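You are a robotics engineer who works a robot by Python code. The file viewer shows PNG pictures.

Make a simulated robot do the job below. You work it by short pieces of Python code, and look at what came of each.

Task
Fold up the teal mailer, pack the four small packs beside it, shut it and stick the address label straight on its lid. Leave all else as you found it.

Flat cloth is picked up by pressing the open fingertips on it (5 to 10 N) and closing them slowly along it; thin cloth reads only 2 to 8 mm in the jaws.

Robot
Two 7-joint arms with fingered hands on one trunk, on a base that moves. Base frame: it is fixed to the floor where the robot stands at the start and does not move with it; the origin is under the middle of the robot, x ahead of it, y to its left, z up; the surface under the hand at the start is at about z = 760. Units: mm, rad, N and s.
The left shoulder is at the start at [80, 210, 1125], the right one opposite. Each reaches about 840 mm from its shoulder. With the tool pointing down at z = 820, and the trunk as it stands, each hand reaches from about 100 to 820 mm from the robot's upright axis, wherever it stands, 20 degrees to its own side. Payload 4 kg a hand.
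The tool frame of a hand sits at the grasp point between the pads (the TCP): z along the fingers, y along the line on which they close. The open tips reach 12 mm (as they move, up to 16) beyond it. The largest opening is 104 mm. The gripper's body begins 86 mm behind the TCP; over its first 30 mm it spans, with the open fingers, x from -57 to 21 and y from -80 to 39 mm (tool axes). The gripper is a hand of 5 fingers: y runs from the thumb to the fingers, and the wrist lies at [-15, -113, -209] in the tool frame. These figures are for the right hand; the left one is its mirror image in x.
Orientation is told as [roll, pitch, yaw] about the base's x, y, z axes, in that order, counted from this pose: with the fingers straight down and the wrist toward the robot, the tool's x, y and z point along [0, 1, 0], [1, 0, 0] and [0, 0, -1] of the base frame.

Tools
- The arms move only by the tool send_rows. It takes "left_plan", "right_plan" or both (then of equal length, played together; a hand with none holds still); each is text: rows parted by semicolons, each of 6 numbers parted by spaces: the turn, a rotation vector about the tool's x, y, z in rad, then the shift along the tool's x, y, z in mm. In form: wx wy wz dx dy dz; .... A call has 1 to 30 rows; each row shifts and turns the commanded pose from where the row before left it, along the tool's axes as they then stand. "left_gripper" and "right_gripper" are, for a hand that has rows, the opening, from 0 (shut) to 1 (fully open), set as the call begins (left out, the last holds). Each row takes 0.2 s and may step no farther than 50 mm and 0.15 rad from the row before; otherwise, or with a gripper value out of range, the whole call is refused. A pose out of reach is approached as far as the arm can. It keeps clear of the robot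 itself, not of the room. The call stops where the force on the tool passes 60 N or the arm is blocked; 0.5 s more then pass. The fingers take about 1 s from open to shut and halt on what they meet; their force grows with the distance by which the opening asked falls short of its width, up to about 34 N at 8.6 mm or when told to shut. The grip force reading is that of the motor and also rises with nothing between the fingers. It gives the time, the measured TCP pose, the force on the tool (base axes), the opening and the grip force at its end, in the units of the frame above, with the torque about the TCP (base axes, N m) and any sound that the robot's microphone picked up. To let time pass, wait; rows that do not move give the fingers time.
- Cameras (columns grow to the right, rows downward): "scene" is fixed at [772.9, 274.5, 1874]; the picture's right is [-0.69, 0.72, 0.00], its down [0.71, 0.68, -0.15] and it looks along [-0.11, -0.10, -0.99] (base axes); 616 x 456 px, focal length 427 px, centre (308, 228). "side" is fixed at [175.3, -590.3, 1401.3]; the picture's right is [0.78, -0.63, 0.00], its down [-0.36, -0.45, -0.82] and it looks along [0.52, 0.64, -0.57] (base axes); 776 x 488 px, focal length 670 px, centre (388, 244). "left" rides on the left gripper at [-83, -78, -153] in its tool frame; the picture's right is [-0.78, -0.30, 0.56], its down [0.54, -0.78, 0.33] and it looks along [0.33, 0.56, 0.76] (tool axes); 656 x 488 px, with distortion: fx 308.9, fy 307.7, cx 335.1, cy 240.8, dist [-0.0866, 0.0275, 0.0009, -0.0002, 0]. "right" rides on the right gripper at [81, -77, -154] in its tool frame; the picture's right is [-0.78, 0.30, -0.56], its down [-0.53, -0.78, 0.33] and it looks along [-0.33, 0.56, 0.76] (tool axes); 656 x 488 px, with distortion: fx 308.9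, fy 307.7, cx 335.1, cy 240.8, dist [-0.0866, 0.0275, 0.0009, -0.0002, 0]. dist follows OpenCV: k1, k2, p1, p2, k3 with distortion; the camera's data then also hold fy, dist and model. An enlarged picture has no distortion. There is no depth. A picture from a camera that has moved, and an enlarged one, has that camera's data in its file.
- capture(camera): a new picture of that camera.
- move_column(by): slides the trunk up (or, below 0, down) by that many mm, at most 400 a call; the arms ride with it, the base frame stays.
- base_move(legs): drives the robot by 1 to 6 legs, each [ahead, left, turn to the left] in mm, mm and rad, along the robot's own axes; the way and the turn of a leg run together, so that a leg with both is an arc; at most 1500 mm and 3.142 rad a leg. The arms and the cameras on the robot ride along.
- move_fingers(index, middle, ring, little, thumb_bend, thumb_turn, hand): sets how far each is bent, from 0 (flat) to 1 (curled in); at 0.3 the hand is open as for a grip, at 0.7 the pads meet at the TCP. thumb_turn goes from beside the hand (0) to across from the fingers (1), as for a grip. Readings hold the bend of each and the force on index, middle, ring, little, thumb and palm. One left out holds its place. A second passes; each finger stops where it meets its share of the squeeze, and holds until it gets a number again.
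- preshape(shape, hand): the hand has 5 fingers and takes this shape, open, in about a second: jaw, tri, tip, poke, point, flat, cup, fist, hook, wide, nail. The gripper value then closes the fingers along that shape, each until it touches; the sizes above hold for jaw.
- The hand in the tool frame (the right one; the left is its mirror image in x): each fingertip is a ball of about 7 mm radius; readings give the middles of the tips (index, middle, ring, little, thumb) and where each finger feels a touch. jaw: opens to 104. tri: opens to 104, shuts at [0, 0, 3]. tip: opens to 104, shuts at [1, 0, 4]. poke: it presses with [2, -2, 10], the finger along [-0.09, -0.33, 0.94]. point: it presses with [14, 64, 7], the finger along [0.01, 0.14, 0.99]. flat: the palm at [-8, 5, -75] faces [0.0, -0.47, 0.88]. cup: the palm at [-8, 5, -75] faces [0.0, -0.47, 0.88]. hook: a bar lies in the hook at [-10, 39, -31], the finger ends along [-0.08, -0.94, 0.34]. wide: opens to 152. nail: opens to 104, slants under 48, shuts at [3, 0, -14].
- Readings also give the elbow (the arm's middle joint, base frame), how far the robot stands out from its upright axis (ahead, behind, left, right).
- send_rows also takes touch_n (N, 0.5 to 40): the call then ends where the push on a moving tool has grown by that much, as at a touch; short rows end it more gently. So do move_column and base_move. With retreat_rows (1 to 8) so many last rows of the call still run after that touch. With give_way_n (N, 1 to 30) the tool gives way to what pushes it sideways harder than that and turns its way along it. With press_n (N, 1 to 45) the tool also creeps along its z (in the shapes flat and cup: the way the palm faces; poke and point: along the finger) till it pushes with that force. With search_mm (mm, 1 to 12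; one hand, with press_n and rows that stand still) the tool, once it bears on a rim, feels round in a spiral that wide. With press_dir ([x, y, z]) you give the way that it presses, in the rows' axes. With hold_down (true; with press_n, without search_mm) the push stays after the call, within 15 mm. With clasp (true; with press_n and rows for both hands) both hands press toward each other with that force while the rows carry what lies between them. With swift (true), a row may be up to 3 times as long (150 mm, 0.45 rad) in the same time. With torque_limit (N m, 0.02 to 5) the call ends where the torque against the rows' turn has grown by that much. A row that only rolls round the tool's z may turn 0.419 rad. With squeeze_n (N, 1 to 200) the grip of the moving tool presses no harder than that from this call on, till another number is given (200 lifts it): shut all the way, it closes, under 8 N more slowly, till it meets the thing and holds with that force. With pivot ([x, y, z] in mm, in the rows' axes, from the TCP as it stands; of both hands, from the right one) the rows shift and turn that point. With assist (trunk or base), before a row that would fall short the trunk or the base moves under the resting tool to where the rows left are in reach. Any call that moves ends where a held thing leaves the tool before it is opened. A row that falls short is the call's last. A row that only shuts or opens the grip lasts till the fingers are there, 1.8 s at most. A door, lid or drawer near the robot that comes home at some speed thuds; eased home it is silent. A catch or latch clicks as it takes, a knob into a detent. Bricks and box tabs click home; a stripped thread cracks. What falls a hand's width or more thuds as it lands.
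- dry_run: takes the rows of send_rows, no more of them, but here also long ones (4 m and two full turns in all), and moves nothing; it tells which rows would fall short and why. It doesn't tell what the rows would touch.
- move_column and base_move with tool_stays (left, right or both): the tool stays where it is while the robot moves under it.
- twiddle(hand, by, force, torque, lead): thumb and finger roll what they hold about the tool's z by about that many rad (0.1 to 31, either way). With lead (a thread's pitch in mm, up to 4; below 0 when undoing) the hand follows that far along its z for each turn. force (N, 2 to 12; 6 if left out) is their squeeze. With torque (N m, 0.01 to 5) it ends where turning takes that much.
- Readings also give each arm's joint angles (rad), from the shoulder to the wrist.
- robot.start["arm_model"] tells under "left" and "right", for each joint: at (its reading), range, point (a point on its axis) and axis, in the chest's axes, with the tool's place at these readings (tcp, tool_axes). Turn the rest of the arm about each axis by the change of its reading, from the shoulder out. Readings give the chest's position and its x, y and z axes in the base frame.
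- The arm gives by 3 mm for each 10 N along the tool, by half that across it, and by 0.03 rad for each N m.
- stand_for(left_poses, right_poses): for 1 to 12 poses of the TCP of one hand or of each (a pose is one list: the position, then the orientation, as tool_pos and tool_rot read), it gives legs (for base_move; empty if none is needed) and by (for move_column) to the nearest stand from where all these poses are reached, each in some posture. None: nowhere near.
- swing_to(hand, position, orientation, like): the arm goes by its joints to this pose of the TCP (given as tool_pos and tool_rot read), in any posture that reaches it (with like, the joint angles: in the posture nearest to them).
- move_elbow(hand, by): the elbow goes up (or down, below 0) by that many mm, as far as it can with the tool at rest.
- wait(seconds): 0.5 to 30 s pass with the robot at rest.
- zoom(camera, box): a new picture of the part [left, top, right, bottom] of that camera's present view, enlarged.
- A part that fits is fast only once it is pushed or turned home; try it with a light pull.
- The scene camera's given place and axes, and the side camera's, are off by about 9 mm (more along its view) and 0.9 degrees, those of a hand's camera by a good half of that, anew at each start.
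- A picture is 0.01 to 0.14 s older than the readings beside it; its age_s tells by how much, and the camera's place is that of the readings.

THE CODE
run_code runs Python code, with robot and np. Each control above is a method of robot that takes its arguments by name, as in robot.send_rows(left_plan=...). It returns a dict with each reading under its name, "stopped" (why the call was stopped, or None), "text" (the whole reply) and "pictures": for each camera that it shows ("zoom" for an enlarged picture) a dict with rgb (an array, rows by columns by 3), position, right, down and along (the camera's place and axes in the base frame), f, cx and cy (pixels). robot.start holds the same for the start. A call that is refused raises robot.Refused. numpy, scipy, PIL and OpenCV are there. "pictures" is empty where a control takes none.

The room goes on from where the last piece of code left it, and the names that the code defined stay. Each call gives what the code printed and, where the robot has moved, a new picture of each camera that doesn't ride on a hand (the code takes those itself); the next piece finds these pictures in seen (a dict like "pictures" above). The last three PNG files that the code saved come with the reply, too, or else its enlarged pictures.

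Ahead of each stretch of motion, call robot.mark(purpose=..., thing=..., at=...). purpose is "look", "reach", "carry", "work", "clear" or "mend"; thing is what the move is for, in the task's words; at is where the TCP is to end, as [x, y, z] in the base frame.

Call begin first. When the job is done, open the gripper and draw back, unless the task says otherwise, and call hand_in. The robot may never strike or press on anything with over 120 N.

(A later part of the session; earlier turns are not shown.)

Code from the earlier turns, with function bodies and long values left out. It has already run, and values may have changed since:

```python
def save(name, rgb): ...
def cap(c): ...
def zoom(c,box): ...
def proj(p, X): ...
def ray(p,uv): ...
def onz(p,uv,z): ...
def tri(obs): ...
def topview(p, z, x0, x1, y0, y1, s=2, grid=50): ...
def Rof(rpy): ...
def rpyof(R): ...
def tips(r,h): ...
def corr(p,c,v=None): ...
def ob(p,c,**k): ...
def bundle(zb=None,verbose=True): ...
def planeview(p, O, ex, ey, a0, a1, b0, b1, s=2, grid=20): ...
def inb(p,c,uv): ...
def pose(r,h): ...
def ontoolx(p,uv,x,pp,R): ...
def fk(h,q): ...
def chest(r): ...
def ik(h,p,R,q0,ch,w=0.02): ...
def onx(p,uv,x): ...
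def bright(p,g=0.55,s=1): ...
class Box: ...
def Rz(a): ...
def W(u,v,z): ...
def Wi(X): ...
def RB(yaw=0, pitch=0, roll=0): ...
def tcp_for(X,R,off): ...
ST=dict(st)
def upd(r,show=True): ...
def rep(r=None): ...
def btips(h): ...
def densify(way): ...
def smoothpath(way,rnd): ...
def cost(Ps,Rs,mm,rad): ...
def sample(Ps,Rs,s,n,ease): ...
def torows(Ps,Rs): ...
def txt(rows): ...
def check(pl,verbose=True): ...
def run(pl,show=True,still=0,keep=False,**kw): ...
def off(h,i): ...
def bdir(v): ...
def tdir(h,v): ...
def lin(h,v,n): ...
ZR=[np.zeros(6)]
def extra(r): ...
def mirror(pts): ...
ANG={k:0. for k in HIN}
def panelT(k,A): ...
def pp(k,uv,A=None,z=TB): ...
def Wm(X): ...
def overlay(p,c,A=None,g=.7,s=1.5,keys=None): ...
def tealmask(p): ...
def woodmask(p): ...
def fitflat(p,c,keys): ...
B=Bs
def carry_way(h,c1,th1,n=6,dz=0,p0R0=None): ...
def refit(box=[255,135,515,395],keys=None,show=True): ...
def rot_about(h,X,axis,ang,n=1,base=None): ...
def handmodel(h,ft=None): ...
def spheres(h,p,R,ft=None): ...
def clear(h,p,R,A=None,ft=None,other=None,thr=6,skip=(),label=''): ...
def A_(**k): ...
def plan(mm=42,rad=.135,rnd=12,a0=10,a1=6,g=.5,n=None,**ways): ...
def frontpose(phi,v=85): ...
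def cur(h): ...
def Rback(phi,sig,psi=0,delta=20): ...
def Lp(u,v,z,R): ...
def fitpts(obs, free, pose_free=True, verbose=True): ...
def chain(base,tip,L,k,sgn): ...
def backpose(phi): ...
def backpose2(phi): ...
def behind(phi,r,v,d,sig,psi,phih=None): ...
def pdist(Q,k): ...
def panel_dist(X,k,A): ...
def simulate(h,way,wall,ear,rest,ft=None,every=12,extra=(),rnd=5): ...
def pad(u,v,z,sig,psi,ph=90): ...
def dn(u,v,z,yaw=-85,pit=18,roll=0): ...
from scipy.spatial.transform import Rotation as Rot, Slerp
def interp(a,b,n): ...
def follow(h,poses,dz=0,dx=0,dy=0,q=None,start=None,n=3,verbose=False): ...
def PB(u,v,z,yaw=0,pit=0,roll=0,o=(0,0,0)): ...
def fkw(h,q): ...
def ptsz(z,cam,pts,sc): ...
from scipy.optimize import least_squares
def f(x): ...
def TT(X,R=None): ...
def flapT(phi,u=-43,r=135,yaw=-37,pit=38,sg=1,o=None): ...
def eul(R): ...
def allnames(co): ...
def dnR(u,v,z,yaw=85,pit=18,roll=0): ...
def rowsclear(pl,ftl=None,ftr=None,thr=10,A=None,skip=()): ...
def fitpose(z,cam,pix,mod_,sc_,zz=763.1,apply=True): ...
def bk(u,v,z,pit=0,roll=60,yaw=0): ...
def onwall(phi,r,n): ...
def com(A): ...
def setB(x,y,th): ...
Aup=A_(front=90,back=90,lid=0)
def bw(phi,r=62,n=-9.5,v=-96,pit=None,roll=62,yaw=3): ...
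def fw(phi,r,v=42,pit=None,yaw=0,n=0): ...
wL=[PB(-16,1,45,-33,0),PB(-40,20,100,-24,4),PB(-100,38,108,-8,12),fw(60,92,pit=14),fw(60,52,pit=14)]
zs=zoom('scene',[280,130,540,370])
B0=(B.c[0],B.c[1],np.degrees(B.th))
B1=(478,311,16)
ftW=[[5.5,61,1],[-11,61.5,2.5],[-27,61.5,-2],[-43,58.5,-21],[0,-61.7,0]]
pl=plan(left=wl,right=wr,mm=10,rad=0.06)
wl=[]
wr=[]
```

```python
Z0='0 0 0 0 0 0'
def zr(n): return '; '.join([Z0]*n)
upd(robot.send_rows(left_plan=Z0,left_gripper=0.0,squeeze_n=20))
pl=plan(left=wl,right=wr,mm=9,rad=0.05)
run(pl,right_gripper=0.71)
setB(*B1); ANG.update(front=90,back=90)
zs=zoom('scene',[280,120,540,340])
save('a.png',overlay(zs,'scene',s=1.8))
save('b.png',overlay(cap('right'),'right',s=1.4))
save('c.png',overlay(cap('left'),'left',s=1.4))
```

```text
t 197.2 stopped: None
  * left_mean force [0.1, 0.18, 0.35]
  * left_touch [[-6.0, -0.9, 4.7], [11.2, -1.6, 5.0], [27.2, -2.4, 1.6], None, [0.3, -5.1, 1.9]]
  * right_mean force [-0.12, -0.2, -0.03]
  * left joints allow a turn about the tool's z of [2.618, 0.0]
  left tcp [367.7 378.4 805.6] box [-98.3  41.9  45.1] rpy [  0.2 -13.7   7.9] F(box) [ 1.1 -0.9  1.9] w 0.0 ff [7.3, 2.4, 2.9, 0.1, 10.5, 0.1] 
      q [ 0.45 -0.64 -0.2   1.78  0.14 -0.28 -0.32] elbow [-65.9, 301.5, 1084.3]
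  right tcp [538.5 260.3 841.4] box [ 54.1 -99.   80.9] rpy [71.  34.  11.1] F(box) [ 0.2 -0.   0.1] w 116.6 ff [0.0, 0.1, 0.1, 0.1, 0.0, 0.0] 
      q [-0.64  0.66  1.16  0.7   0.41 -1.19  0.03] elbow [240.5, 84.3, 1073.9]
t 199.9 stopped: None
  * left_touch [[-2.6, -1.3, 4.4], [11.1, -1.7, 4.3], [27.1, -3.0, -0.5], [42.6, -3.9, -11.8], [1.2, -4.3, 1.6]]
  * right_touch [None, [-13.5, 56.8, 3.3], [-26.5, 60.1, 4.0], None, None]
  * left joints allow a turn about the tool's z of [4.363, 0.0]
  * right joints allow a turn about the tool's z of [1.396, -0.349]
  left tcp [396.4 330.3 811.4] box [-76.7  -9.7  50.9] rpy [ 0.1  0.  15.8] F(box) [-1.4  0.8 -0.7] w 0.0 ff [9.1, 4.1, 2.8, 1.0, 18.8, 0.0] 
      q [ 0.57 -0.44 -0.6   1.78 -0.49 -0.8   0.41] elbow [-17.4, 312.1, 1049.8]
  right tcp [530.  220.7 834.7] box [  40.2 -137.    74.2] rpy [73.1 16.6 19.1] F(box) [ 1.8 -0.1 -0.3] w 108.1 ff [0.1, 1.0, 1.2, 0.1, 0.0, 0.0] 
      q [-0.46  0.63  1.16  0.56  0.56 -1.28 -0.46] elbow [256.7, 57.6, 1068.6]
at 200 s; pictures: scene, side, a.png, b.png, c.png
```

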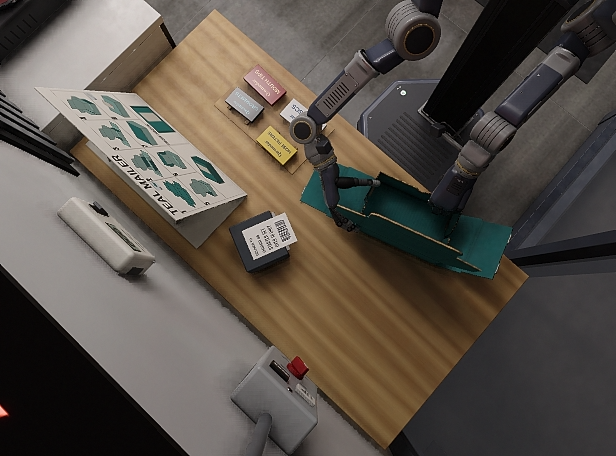

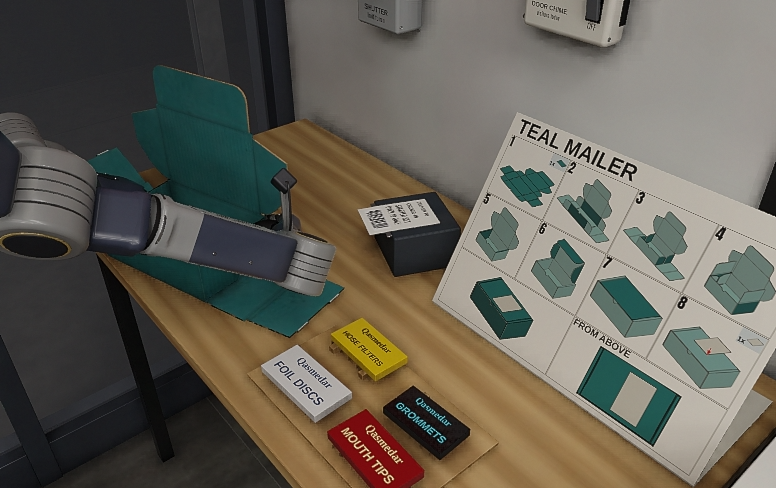

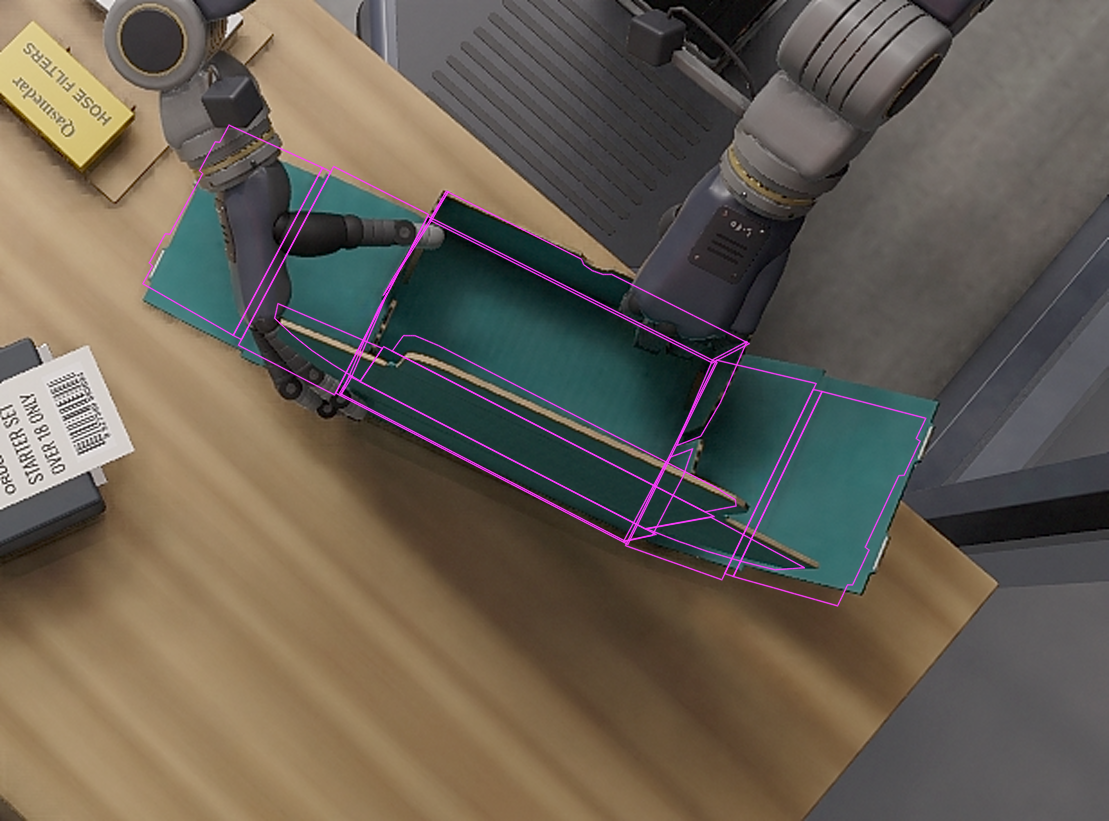

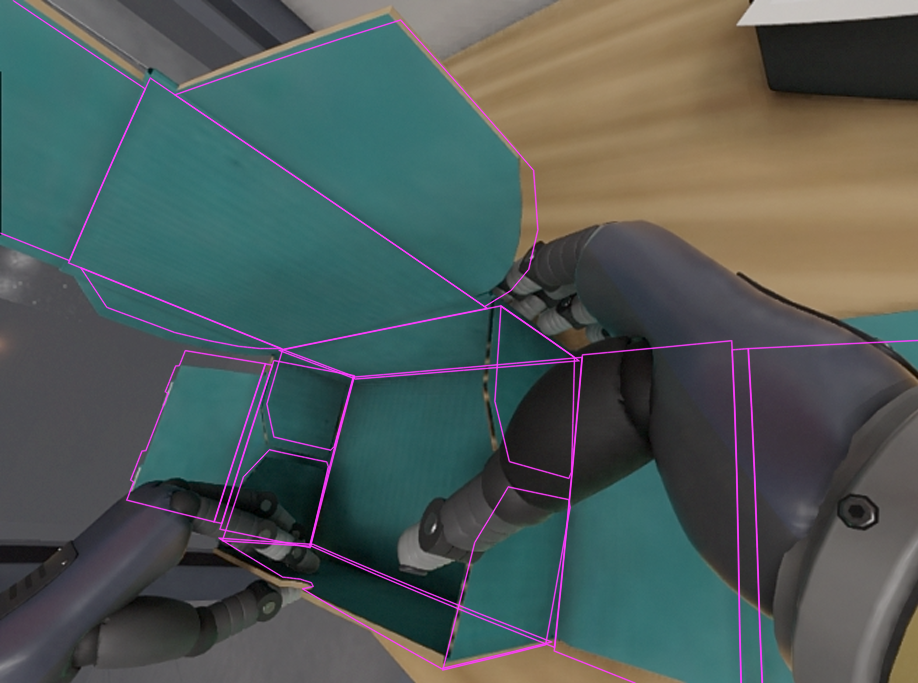

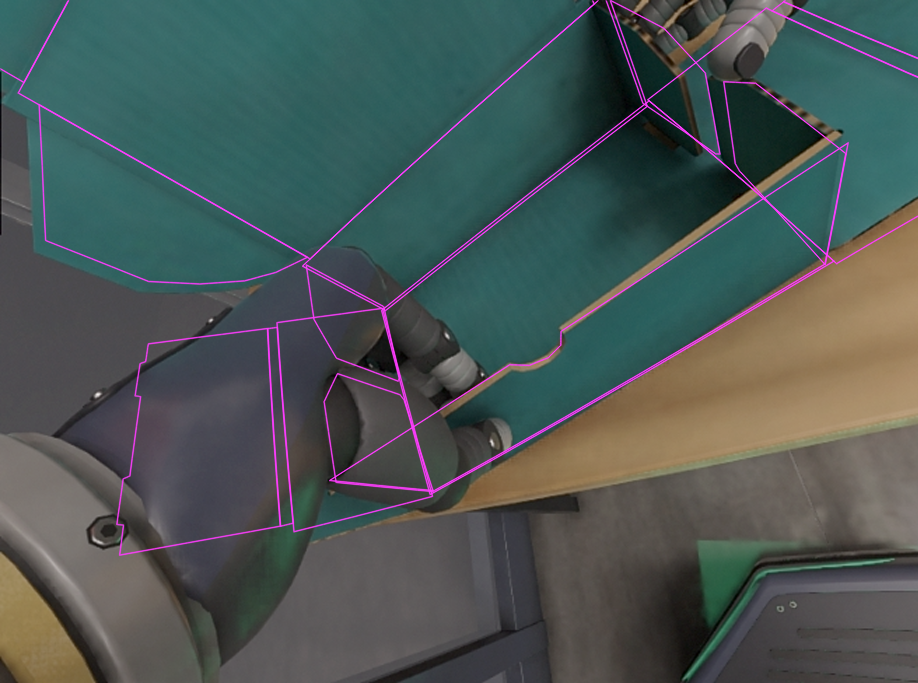

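```python
def fit2(obs,free,pose_free=True,apply=True,lift=False):
    # obs: (corrected pic, (x,y) in scaled pic, scale, panel, (u,v), z in board)
    c0=B.c.copy(); th0=B.th; A0=dict(ANG)
    def res_(x):
        if pose_free: B.c=np.array([x[0],x[1],c0[2]]); B.th=np.radians(x[2])
        A=dict(A0); A.update({k:x[3+i] for i,k in enumerate(free)})
        out=[]
        for c_,(px,py),s_,k,uv,zz in obs:
            X=Wm(pp(k,[uv],A,z=zz))[0]; pr=np.array(proj(c_,X)).ravel()[:2]
            d=np.linalg.norm(X-np.array(c_['position']))
            out+=list((pr-np.array([(px+.5)/s_-.5,(py+.5)/s_-.5]))*d/c_['f'])
        return np.r_[out,0.002*(x-x0)]
    x0=np.r_[c0[:2],np.degrees(th0),[A0[k] for k in free]]
    s_=least_squares(res_,x0,diff_step=None,x_scale=1.0)
    r_=res_(s_.x)[:2*len(obs)].reshape(-1,2)
    print('pose',s_.x[:3].round(1),{k:round(s_.x[3+i],1) for i,k in enumerate(free)},'res',np.hypot(*r_.T).round(1))
    if apply: ANG.update({k:float(s_.x[3+i]) for i,k in enumerate(free)})
    else: B.c=c0; B.th=th0
pR=cap('right'); pLc=cap('left')
zr_=zoom('right',[280,180,440,488]); zl_=zoom('left',[400,0,640,200])
save('a.png',bright(zr_,s=1.6)); save('b.png',bright(zl_,s=1.6)); save('c.png',bright(zs,s=1.8))
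```

```text
at 200 s; pictures: a.png, b.png, c.png
```

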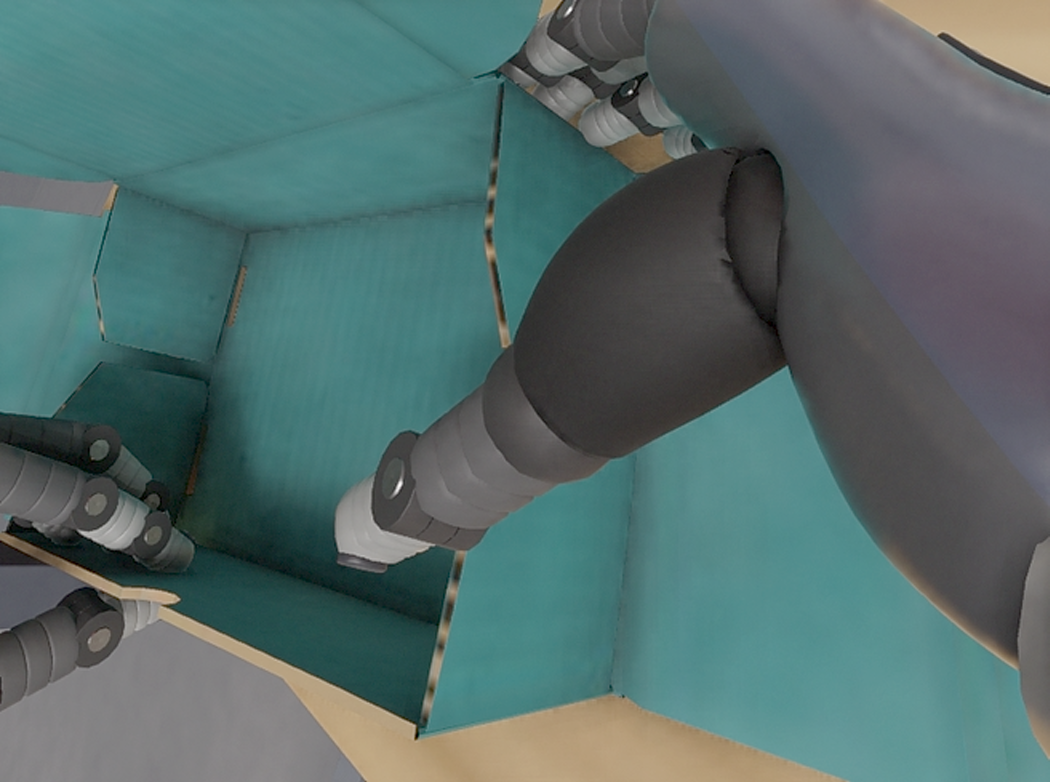

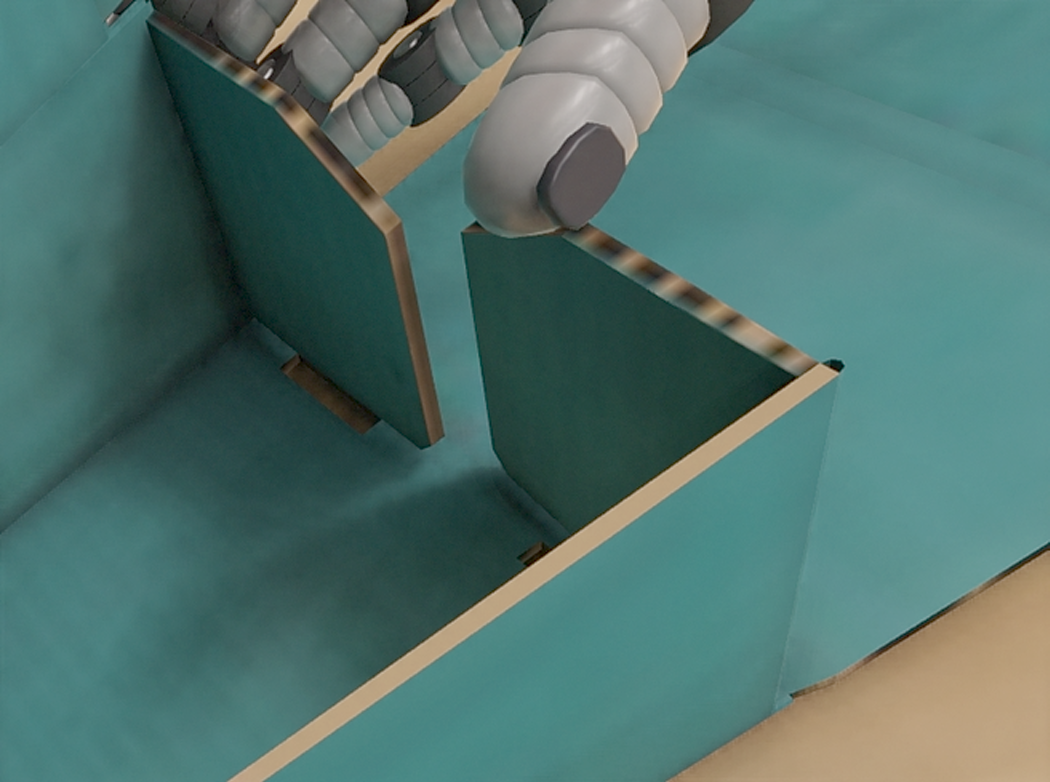

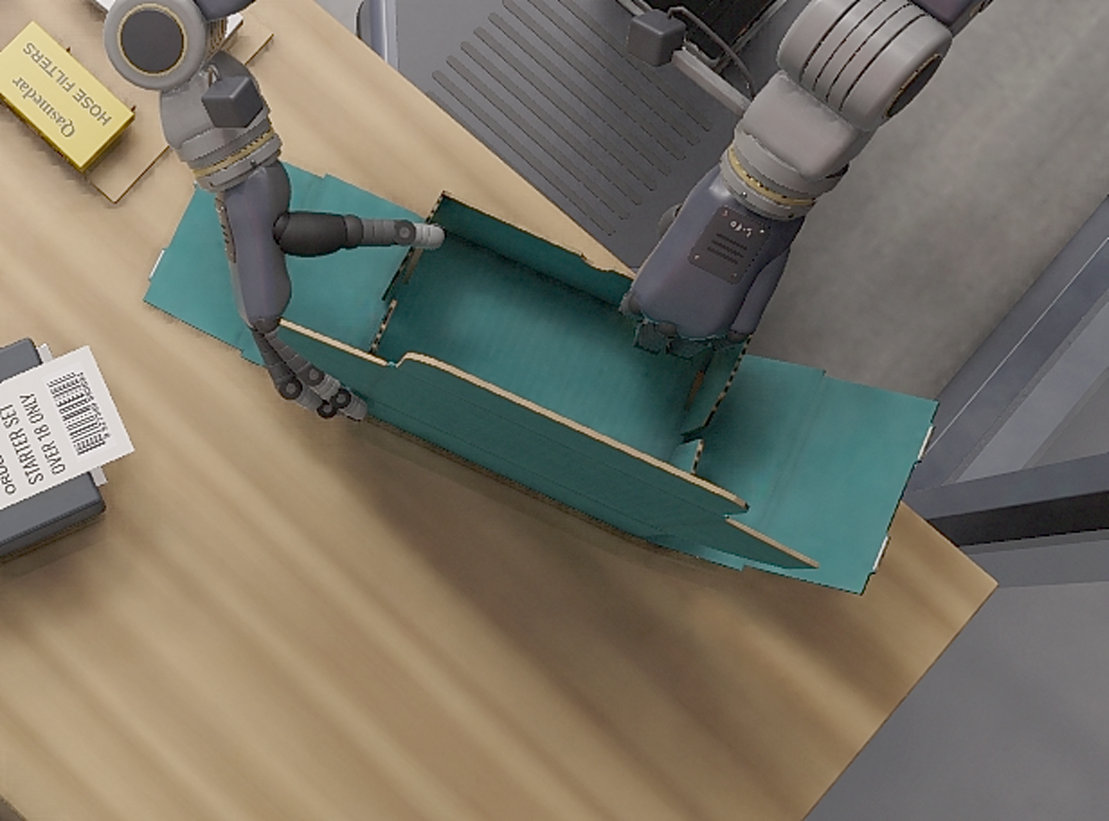

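```python
cs=corr(zs,'scene'); cr=corr(zr_,'right'); cl=corr(zl_,'left')
obs=[(cs,(143,301),1.8,'iR',(65.4,-268),2.7),(cs,(328,173),1.8,'oR',(-73,-188),2.7),
(cs,(937,402),1.8,'iL',(-65.4,268),1.3),(cs,(862,594),1.8,'iL',(65.4,268),1.3),(cs,(825,369),1.8,'oL',(-73,188),2.7),
(cs,(444,193),1.8,'front',(-146.3,-110),1.3),(cs,(816,566),1.8,'dL',(256,168),1.3),(cs,(282,321),1.8,'dR',(256,-168),1.3),
(cl,(829,368),1.6,'front',(-146.3,-110),1.3),(cl,(572,230),1.6,'efR',(-142,-154),1.3),(cl,(464,232),1.6,'efR',(-128.5,-176.5),2.7),
(cl,(392,226),1.6,'ebR',(128.5,-176.5),1.3),(cl,(434,441),1.6,'ebR',(77,-176.5),1.3),
(cr,(418,731),1.6,'front',(-146.3,-110),1.3),(cr,(622,696),1.6,'oR',(-73,-112.5),2.7),(cr,(489,232),1.6,'ebR',(142,-154),1.3),
(cr,(104,341),1.6,'ebL',(128.5,176.5),2.7),(cr,(207,362),1.6,'ebL',(77,176.5),2.7),(cr,(101,363),1.6,'efL',(-128.5,176.5),2.7),(cr,(204,379),1.6,'efL',(-77,176.5),2.7),(cr,(116,186),1.6,'back',(146,110),2.7)]
fit2(obs,['front','back','efR','ebR','efL','ebL','oL','iL','lid'])
print(btips('right'),btips('left'))
print(pp('efR',[(-142,-154),(-144,-110),(-142.5,-143)],z=1.35).round(1))
```

```text
pose [475.5 313.2  18.9] {'front': np.float64(90.6), 'back': np.float64(88.6), 'efR': np.float64(85.0), 'ebR': np.float64(90.4), 'efL': np.float64(87.1), 'ebL': np.float64(88.1), 'oL': np.float64(42.4), 'iL': np.float64(2.8), 'lid': np.float64(-0.1)} res [0.8 1.7 1.2 1.7 2.3 1.4 2.7 2.7 1.5 0.8 2.1 0.1 1.9 0.7 1.7 1.8 1.5 0.2 0.7 2.6 0.6]
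[[  79.9 -101.1   61.7]
 [  77.7 -105.1   45.5]
 [  73.9 -114.5   30.7]
 [  67.8 -137.    23.7]
 [ -38.1 -105.2   91.3]] [[-66.3  38.9  47. ]
 [-66.1  52.3  47.1]
 [-65.6  69.   51.8]
 [-64.8  85.4  62.8]
 [-78.7  42.2  48.6]]
[[ -26.9 -113.8   71.4]
 [ -70.7 -110.    73.8]
 [ -37.9 -112.9   72. ]]
at 200 s; pictures: none, as the robot has not moved
```

```python
p0,R0=cur('right')
mid=p0+R0@np.array(ST['right_fingertips'][1])
ax=bdir([0,1,0]); Rr=Rot.from_rotvec(-ax*np.radians(5.2)).as_matrix()
p1=mid+Rr@(p0-mid)+bdir([-1,3,0]); R1=Rr@R0
print(np.array([Wi(p1+R1@np.array(t_)) for t_ in ST['right_fingertips']]).round(1))
robot.mark(purpose='work',thing='hold the walls of the teal mailer upright and its base down',at=list(p1.round()))
pl=plan(right=[(p1,R1)],mm=4,rad=0.03,a0=3,a1=3)
run(pl,show=False)
r=robot.send_rows(right_plan=zr(6),press_n=8,press_dir=[float(x) for x in R1.T@np.array([0,0,-1.])],hold_down=True); upd(r)
print(btips('right'))
save('a.png',bright(zoom('left',[400,0,640,200]),s=1.4)); save('b.png',overlay(cap('right'),'right',s=1.4))
```

```text
[[  77.5  -98.1   61.8]
 [  76.7 -102.1   45.5]
 [  74.2 -111.5   30.4]
 [  68.8 -134.    22.9]
 [ -42.8 -102.2   80.6]]
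t 203.2 stopped: None
  * left_mean force [-1.65, 0.69, -0.15]
  * left_touch [[-6.5, -0.3, 4.6], [10.3, -1.7, 4.5], [27.3, -2.5, -1.0], [42.9, -4.8, -12.3], [1.0, -5.0, 2.7]]
  * right_mean force [1.94, -0.5, 2.41]
  * right_still pressing with 8
  * right_touch [None, [-11.7, 54.4, 2.7], [-26.8, 57.4, 3.5], None, [-4.1, -60.3, -7.1]]
  * right joints allow a turn about the tool's z of [1.571, -0.175]
  left tcp [396.2 330.6 811.4] box [-69.4  42.2  50.9] rpy [ 0.   0.1 16.2] F(box) [-0.9  1.7 -0.7] w 0.0 ff [11.1, 3.8, 2.2, 1.1, 19.3, 0.0] 
      q [ 0.58 -0.44 -0.6   1.78 -0.5  -0.8   0.42] elbow [-17.0, 313.9, 1050.3]
  right tcp [527.8 223.5 821.5] box [  20.3 -101.9   61. ] rpy [73.2 11.4 18.8] F(box) [ 1.3 -1.1  3.5] w 108.4 ff [0.1, 0.6, 1.0, 0.1, 2.5, 0.1] 
      q [-0.4   0.63  1.17  0.46  0.61 -1.24 -0.63] elbow [258.4, 42.8, 1064.5]
[[  79.7  -98.1   53.8]
 [  78.  -102.4   37.5]
 [  75.3 -110.7   23.4]
 [  70.8 -133.8   14.8]
 [ -39.9 -100.    74.8]]
at 203 s; pictures: scene, side, a.png, b.png
```

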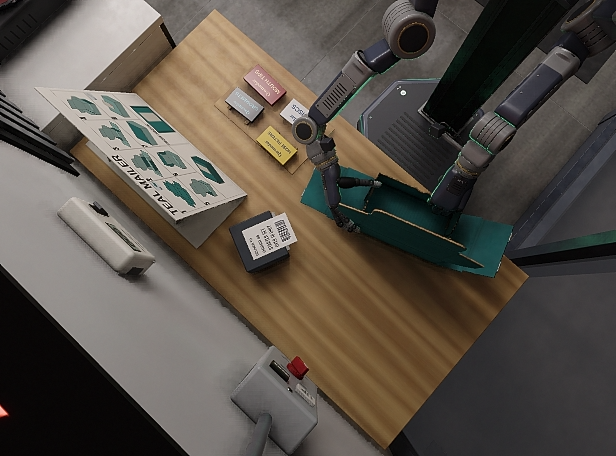

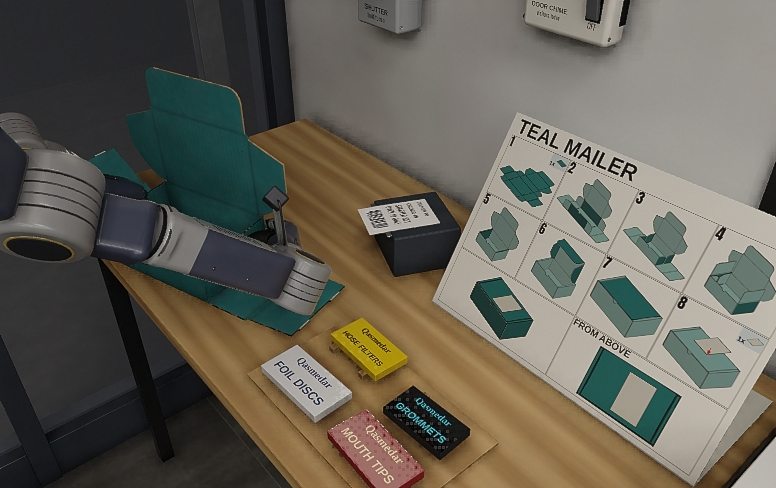

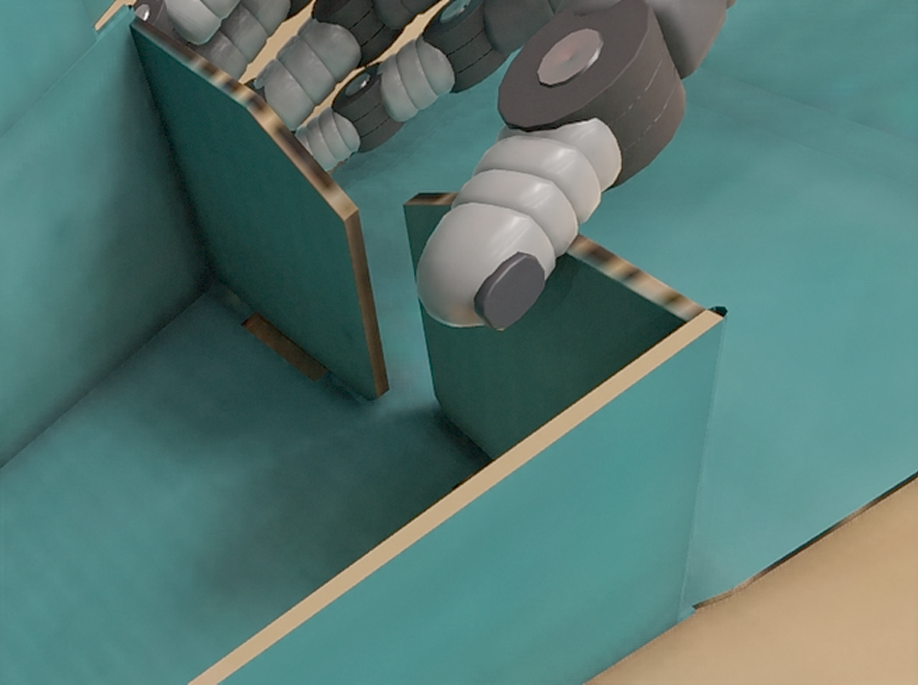

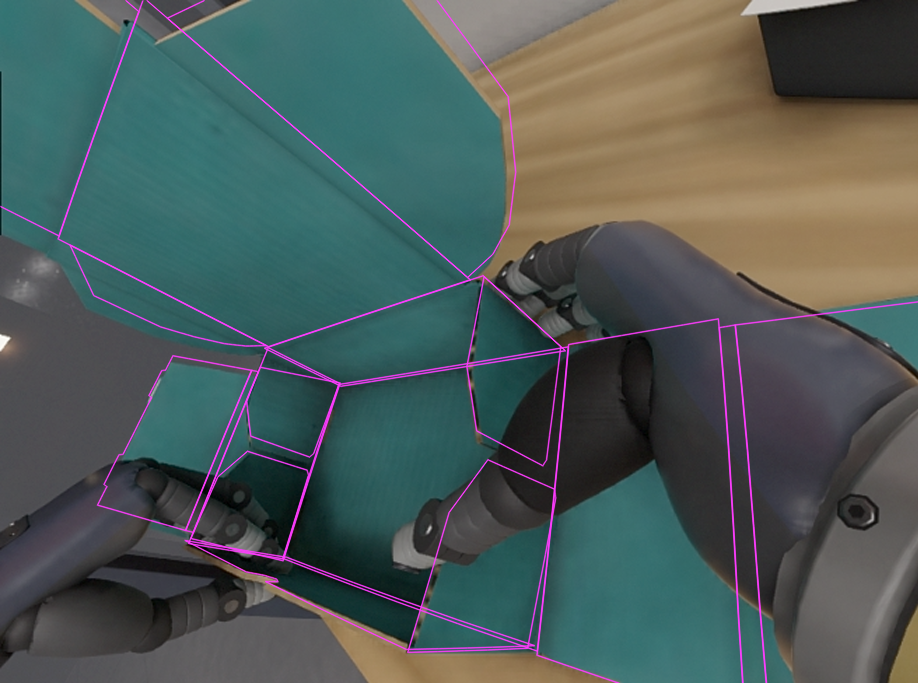

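```python
ANG.update(back=90.5,front=90.5,lid=2)
ftR=[[-6,29.5,4],[11.3,29.5,3.3],[27.5,30.5,0],[43,31,-12],[0,-30,2.4]]; oF=np.array(ftR[1],float)
def rl(u,v,z,yaw,pit): return PB(u,v,z,yaw,pit,0,oF)
wOut=[PB(-71,42,100,-3,0),PB(-72,120,150,-18,6),rl(-30,235,150,-36,12),rl(-22,252,96,-42,14)]
wA=[rl(-20,216,116,-52,17),rl(-14,178,131,-65,20),rl(-6,128,137,-78,23)]
wBb=[rl(0,84,129,-86,25),rl(3,69,105,-89,25),rl(3,68.5,85.5,-90,25)]
wCc=[rl(3,64,66.5,-90,12),rl(3,62.6,45.5,-90,0)]
states=[(42,3),(42,3),(42,3),(42,3),(58,6),(72,8),(88,12),(90,35),(90,65),(90,90),(90,115),(90,135)]
for (p,R),(o_,b_) in zip(wOut+wA+wBb+wCc,states):
    clear('left',p,R,A=A_(oL=o_,sL=b_/2,iL=b_/2),ft=ftR,thr=10,other=cur('right'),label='%d %d'%(o_,b_))
print(follow('left',wOut+wA+wBb+wCc,verbose=True)[0][-1])
pl=plan(left=wOut,mm=32); check(pl)
```

```text
42 3 hands 119 (index-thumb_tip) {}
42 3 hands 202 (index_tip-thumb_tip) {}
42 3 hands 311 (index-thumb_tip) {}
42 3 hands 319 (index-thumb_tip) {'index/iL': -2}
58 6 hands 289 (index-thumb_tip) {'index/iL': 2}
72 8 hands 259 (index-thumb_tip) {'index/iL': 7}
88 12 hands 217 (index_tip-thumb_tip) {'index/iL': 9, 'index_tip/iL': 10, 'middle/iL': 10}
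90 35 hands 175 (index_tip-thumb_tip) {'index/iL': -2, 'index_tip/iL': -6, 'middle/iL': -2, 'middle_tip/iL': -4, 'ringf/iL': 2, 'ringf_tip/iL': -1}
90 65 hands 157 (index_tip-thumb_tip) {'thumb/oL': 9, 'thumb_tip/oL': 2, 'thumb/sL': 9, 'thumb_tip/sL': 2, 'index/iL': 0, 'index_tip/iL': -6, 'middle/iL': 0, 'middle_tip/iL': -5, 'ringf/iL': 4, 'ringf_tip/iL': -2, 'thumb_tip/iL': 5}
90 90 hands 153 (index-thumb_tip) {'thumb/efL': 7, 'thumb_tip/efL': 0, 'thumb_tip/ebL': 7, 'thumb/oL': 6, 'thumb_tip/oL': 1, 'thumb/sL': 9, 'thumb_tip/sL': 9, 'index/iL': 1, 'index_tip/iL': -5, 'middle/iL': 2, 'middle_tip/iL': -5, 'ringf/iL': 5, 'ringf_tip/iL': -1, 'little_tip/iL': 10}
90 115 hands 142 (index-thumb_tip) {'thumb/efL': 4, 'thumb_tip/efL': -1, 'thumb_tip/ebL': 7, 'thumb/oL': 4, 'thumb_tip/oL': 0, 'index/iL': 3, 'index_tip/iL': -4, 'middle/iL': 4, 'middle_tip/iL': -3, 'ringf/iL': 7, 'ringf_tip/iL': 0}
90 135 hands 130 (middle-thumb_tip) {'thumb/efL': 2, 'thumb_tip/efL': -1, 'thumb/ebL': 8, 'thumb_tip/ebL': 7, 'thumb/oL': 3, 'thumb_tip/oL': 0, 'thumb/sL': 7, 'index/iL': 4, 'index_tip/iL': -2, 'middle/iL': 5, 'middle_tip/iL': -2, 'ringf/iL': 8, 'ringf_tip/iL': 2}
(0, 318, 4, np.float64(0.62)) [ 0.55 -0.44 -0.62  1.94 -0.47 -0.96  0.37] [ -18.  315. 1049.] [ 281.  313. 1070.]
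(0, 416, 4, np.float64(0.39)) [ 0.34 -0.53 -0.03  2.17  0.23 -0.93 -0.37] [ -50.  324. 1064.] [ 233.  416. 1107.]
(0, 583, 6, np.float64(0.54)) [ 0.37 -0.23  0.66  1.9   0.96 -1.46 -1.28] [  34.  338. 1025.] [ 196.  583. 1089.]
(0, 622, 6, np.float64(0.48)) [ 0.36 -0.1   0.77  1.62  0.96 -1.53 -1.57] [  71.  351. 1016.] [ 199.  622. 1028.]
(0, 623, 6, np.float64(0.35)) [ 0.32 -0.06  0.77  1.62  0.98 -1.66 -1.62] [  84.  357. 1015.] [ 222.  623. 1038.]
(0, 629, 6, np.float64(0.18)) [ 0.31  0.06  0.74  1.56  0.94 -1.83 -1.7 ] [ 116.  368. 1013.] [ 263.  629. 1042.]
(0, 626, 6, np.float64(0.1)) [ 0.31  0.16  0.61  1.45  0.93 -1.9  -1.76] [ 141.  378. 1015.] [ 321.  618. 1037.]
(0, 611, 6, np.float64(0.13)) [ 0.31  0.2   0.48  1.34  0.95 -1.88 -1.8 ] [ 153.  384. 1016.] [ 366.  596. 1022.]
(0, 593, 6, np.float64(0.18)) [ 0.35  0.23  0.38  1.23  0.94 -1.82 -1.86] [ 158.  390. 1017.] [385. 587. 998.]
(0, 588, 6, np.float64(0.22)) [ 0.41  0.24  0.31  1.14  0.93 -1.79 -1.92] [ 161.  396. 1018.] [388. 588. 978.]
(0, 576, 6, np.float64(0.33)) [ 0.36  0.2   0.2   1.28  0.79 -1.68 -1.8 ] [ 147.  390. 1015.] [ 401.  550. 1005.]
(0, 537, 6, np.float64(0.43)) [ 0.31  0.17  0.11  1.34  0.62 -1.58 -1.67] [ 141.  387. 1015.] [ 415.  510. 1018.]
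(0, 537, 6, np.float64(0.43))
left 13 rows; max err 0.0 0.0 elbow ymax 351.0 wrist ymax 622.0 elbow zmin 1017.0 q end [ 0.33 -0.11  0.8   1.62  0.97 -1.52 -1.57]
every row is in reach
left fingertips at the last pose, as now bent (base frame): [[344.0, 539.0, 849.0], [350.0, 553.0, 849.0], [355.0, 570.0, 854.0], [358.0, 585.0, 864.0], [335.0, 548.0, 848.0]]
at 203 s; pictures: scene, side
```

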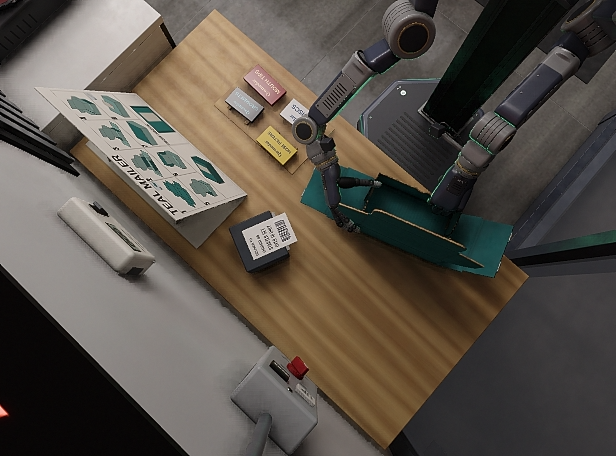

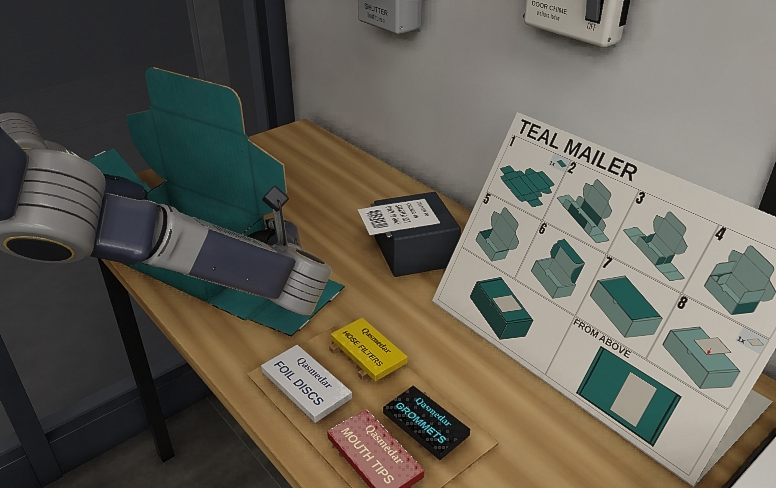

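```python
wOut=[PB(-70,42,100,-3,0),PB(-72,120,150,-18,6),rl(-30,240,152,-36,12),rl(-22,259,96,-42,14)]
robot.mark(purpose='reach',thing='left side flap of the teal mailer',at=list(wOut[-1][0].round()))
upd(robot.send_rows(left_plan=Z0,left_gripper=0.44),show=False)
run(plan(left=wOut,mm=34))
print(btips('right'),ST['left_fingertips'])
zs=zoom('scene',[280,120,540,340])
save('a.png',overlay(zs,'scene',s=1.8))
save('b.png',overlay(cap('right'),'right',s=1.4))
save('c.png',overlay(cap('left'),'left',s=1.4))
```

```text
t 208.5 stopped: None
  * right_still pressing with 8
  * right_touch [None, [-11.9, 55.5, 3.3], [-27.4, 58.9, 3.9], None, [-5.0, -58.9, -10.2]]
  * left joints allow a turn about the tool's z of [0.698, -1.047]
  left tcp [342.2 551.3 851.3] box [-48.8 268.4  90.8] rpy [ -0.1 -14.  -23.3] F(box) [0.3 0.4 0. ] w 44.8 ff [0.0, 0.0, 0.1, 0.0, 0.0, 0.0] 
      q [ 0.23 -0.1   0.91  1.61  0.97 -1.53 -1.58] elbow [72.7, 358.2, 1017.0]
  right tcp [527.9 224.  821.1] box [  20.6 -101.4   60.6] rpy [73.2 12.2 18.7] F(box) [2.  0.6 9.4] w 108.5 ff [0.0, 0.8, 0.9, 0.1, 7.5, 0.0] 
      q [-0.4   0.63  1.17  0.46  0.6  -1.24 -0.62] elbow [258.9, 47.4, 1064.9]
[[  79.9  -97.7   52.6]
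 [  77.9 -102.    36.3]
 [  74.3 -110.5   21.9]
 [  70.4 -133.5   13.8]
 [ -38.9 -100.4   73.5]] [[-6.6, 31.1, 4.0], [10.9, 30.0, 3.8], [28.3, 30.0, -0.2], [42.7, 32.6, -12.1], [-0.4, -31.6, 2.8]]
at 208 s; pictures: scene, side, a.png, b.png, c.png
```

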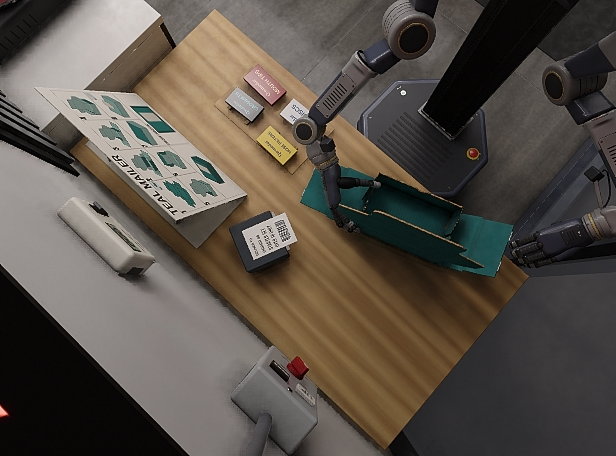

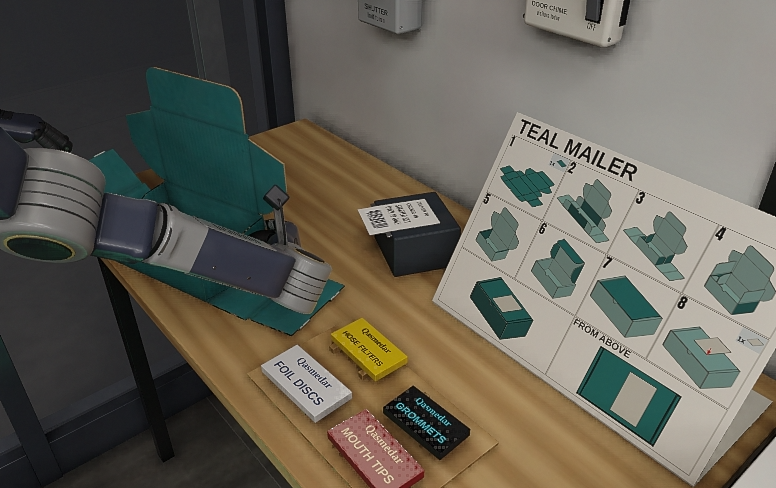

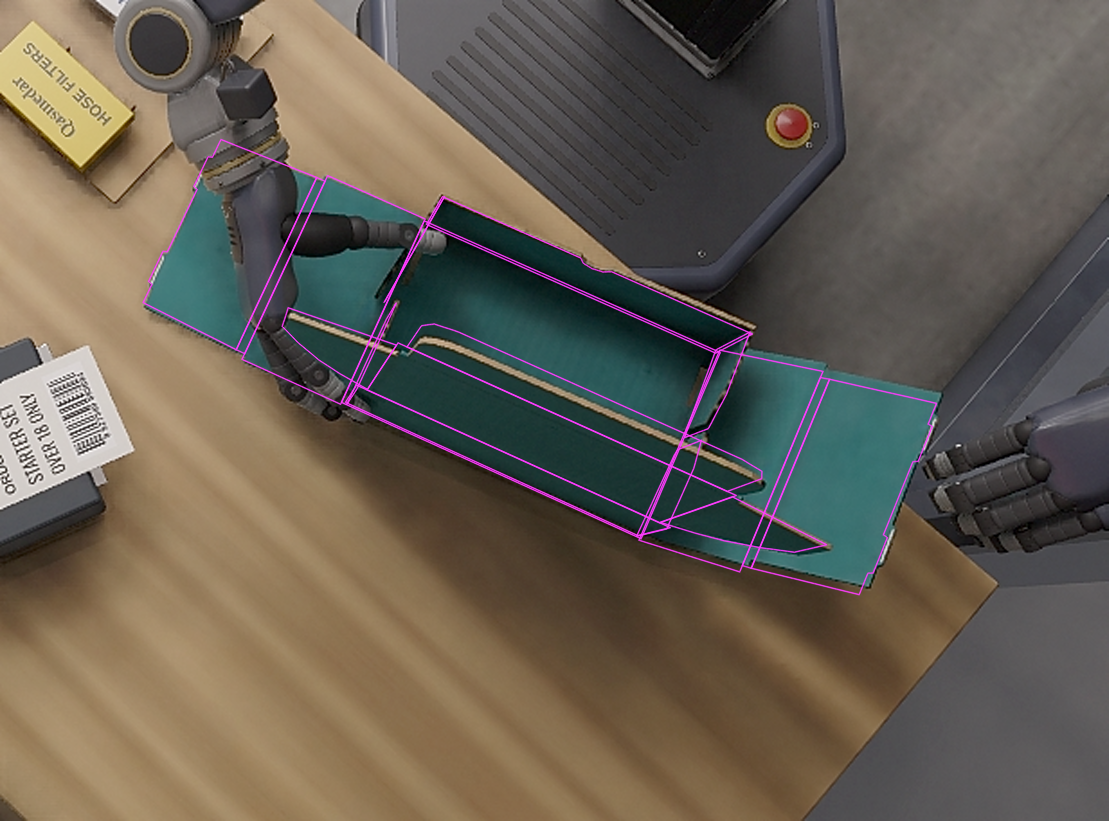

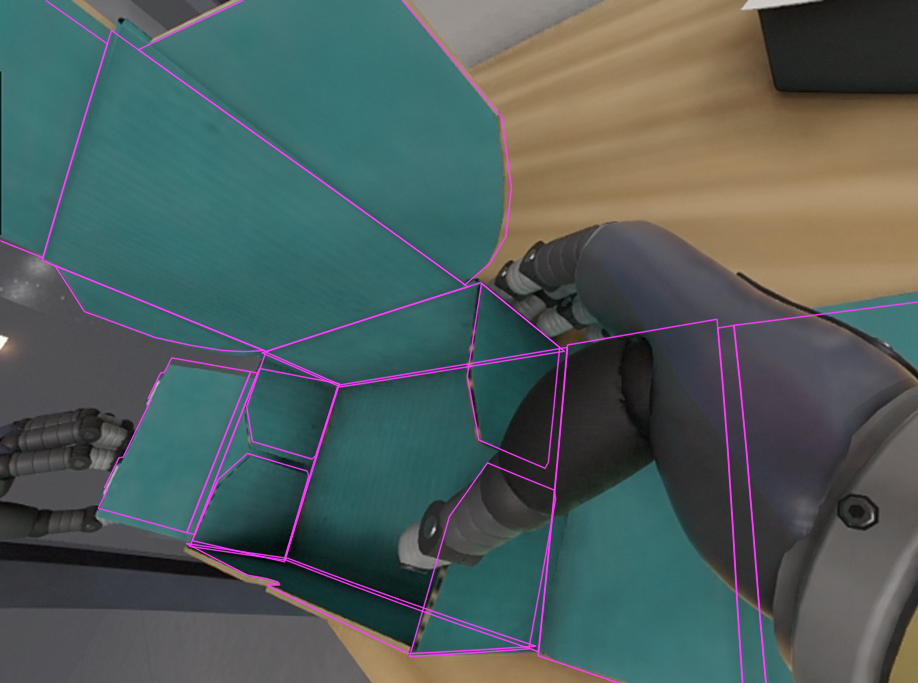

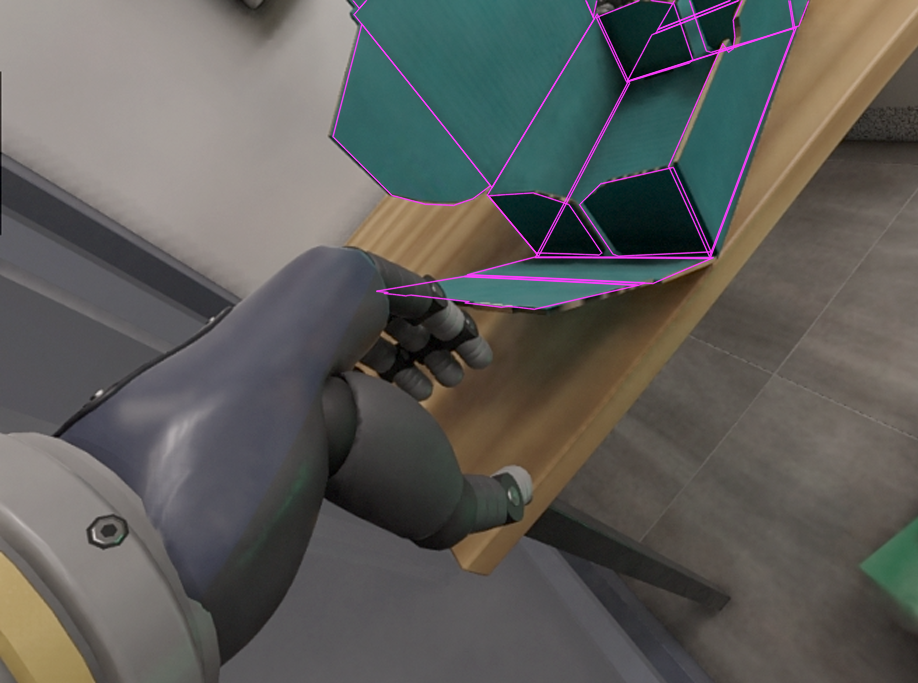

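```python
cs=corr(zs,'scene')
obs=[(cs,(144,303),1.8,'iR',(65.4,-268),2.7),(cs,(327,176),1.8,'oR',(-73,-188),2.7),
(cs,(941,395),1.8,'iL',(-65.4,268),1.3),(cs,(868,587),1.8,'iL',(65.4,268),1.3),(cs,(826,363),1.8,'oL',(-73,188),2.7),
(cs,(442,196),1.8,'front',(-146.3,-110),1.3),(cs,(754,326),1.8,'front',(-146.3,110),1.3)]
fit2(obs,['oL'])
wA=[rl(-20,216,116,-52,17),rl(-14,176,131,-63,20),rl(-6,122,136,-73,22),rl(0,84,129,-82,24)]
pl=plan(left=wA,mm=18,rnd=10); t_=robot.dry_run(left_plan=txt(torows(*pl['left'])))['text']; print(t_[:40])
if t_.startswith('every'):
    robot.mark(purpose='work',thing='roll the left side wall of the teal mailer over its ears',at=list(W(-8,109,40).round()))
    run(pl)
A1=A_(oL=90,sL=20,iL=20)
save('b.png',overlay(cap('right'),'right',A=A1,s=1.4))
save('c.png',overlay(cap('left'),'left',A=A1,s=1.4))
```

```text
pose [472.7 313.2  19.9] {'oL': np.float64(41.9)} res [1.8 0.5 0.2 0.6 0.7 2.1 0.8]
every row is in reach
left fingertips at
t 211.2 stopped: None
  * left_touch [[-10.7, 30.4, 12.1], None, None, None, None]
  * right_still pressing with 8
  * right_touch [[6.0, 50.5, -5.6], [-12.1, 55.3, 3.5], [-27.3, 57.8, 3.9], None, [-2.1, -57.2, -10.7]]
  * left joints allow a turn about the tool's z of [0.349, -3.142]
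  left tcp [420.  414.  882.3] box [-15.2 112.7 121.8] rpy [ -0.1 -24.  -62.3] F(box) [-1.4  3.5  1. ] w 45.9 ff [2.3, 0.0, 0.0, 0.0, 0.0, 0.0] 
      q [ 0.08  0.14  0.73  1.45  0.95 -1.84 -1.75] elbow [136.4, 371.3, 1013.2]
  right tcp [528.9 223.8 817.6] box [  22.5 -103.2   57.1] rpy [73.1 11.6 18.9] F(box) [ 1.1 -1.4  6. ] w 98.3 ff [1.0, 1.2, 1.6, 0.0, 3.9, 0.0] 
      q [-0.39  0.63  1.17  0.43  0.6  -1.23 -0.64] elbow [260.7, 44.3, 1067.6]
at 211 s; pictures: scene, side, b.png, c.png
```

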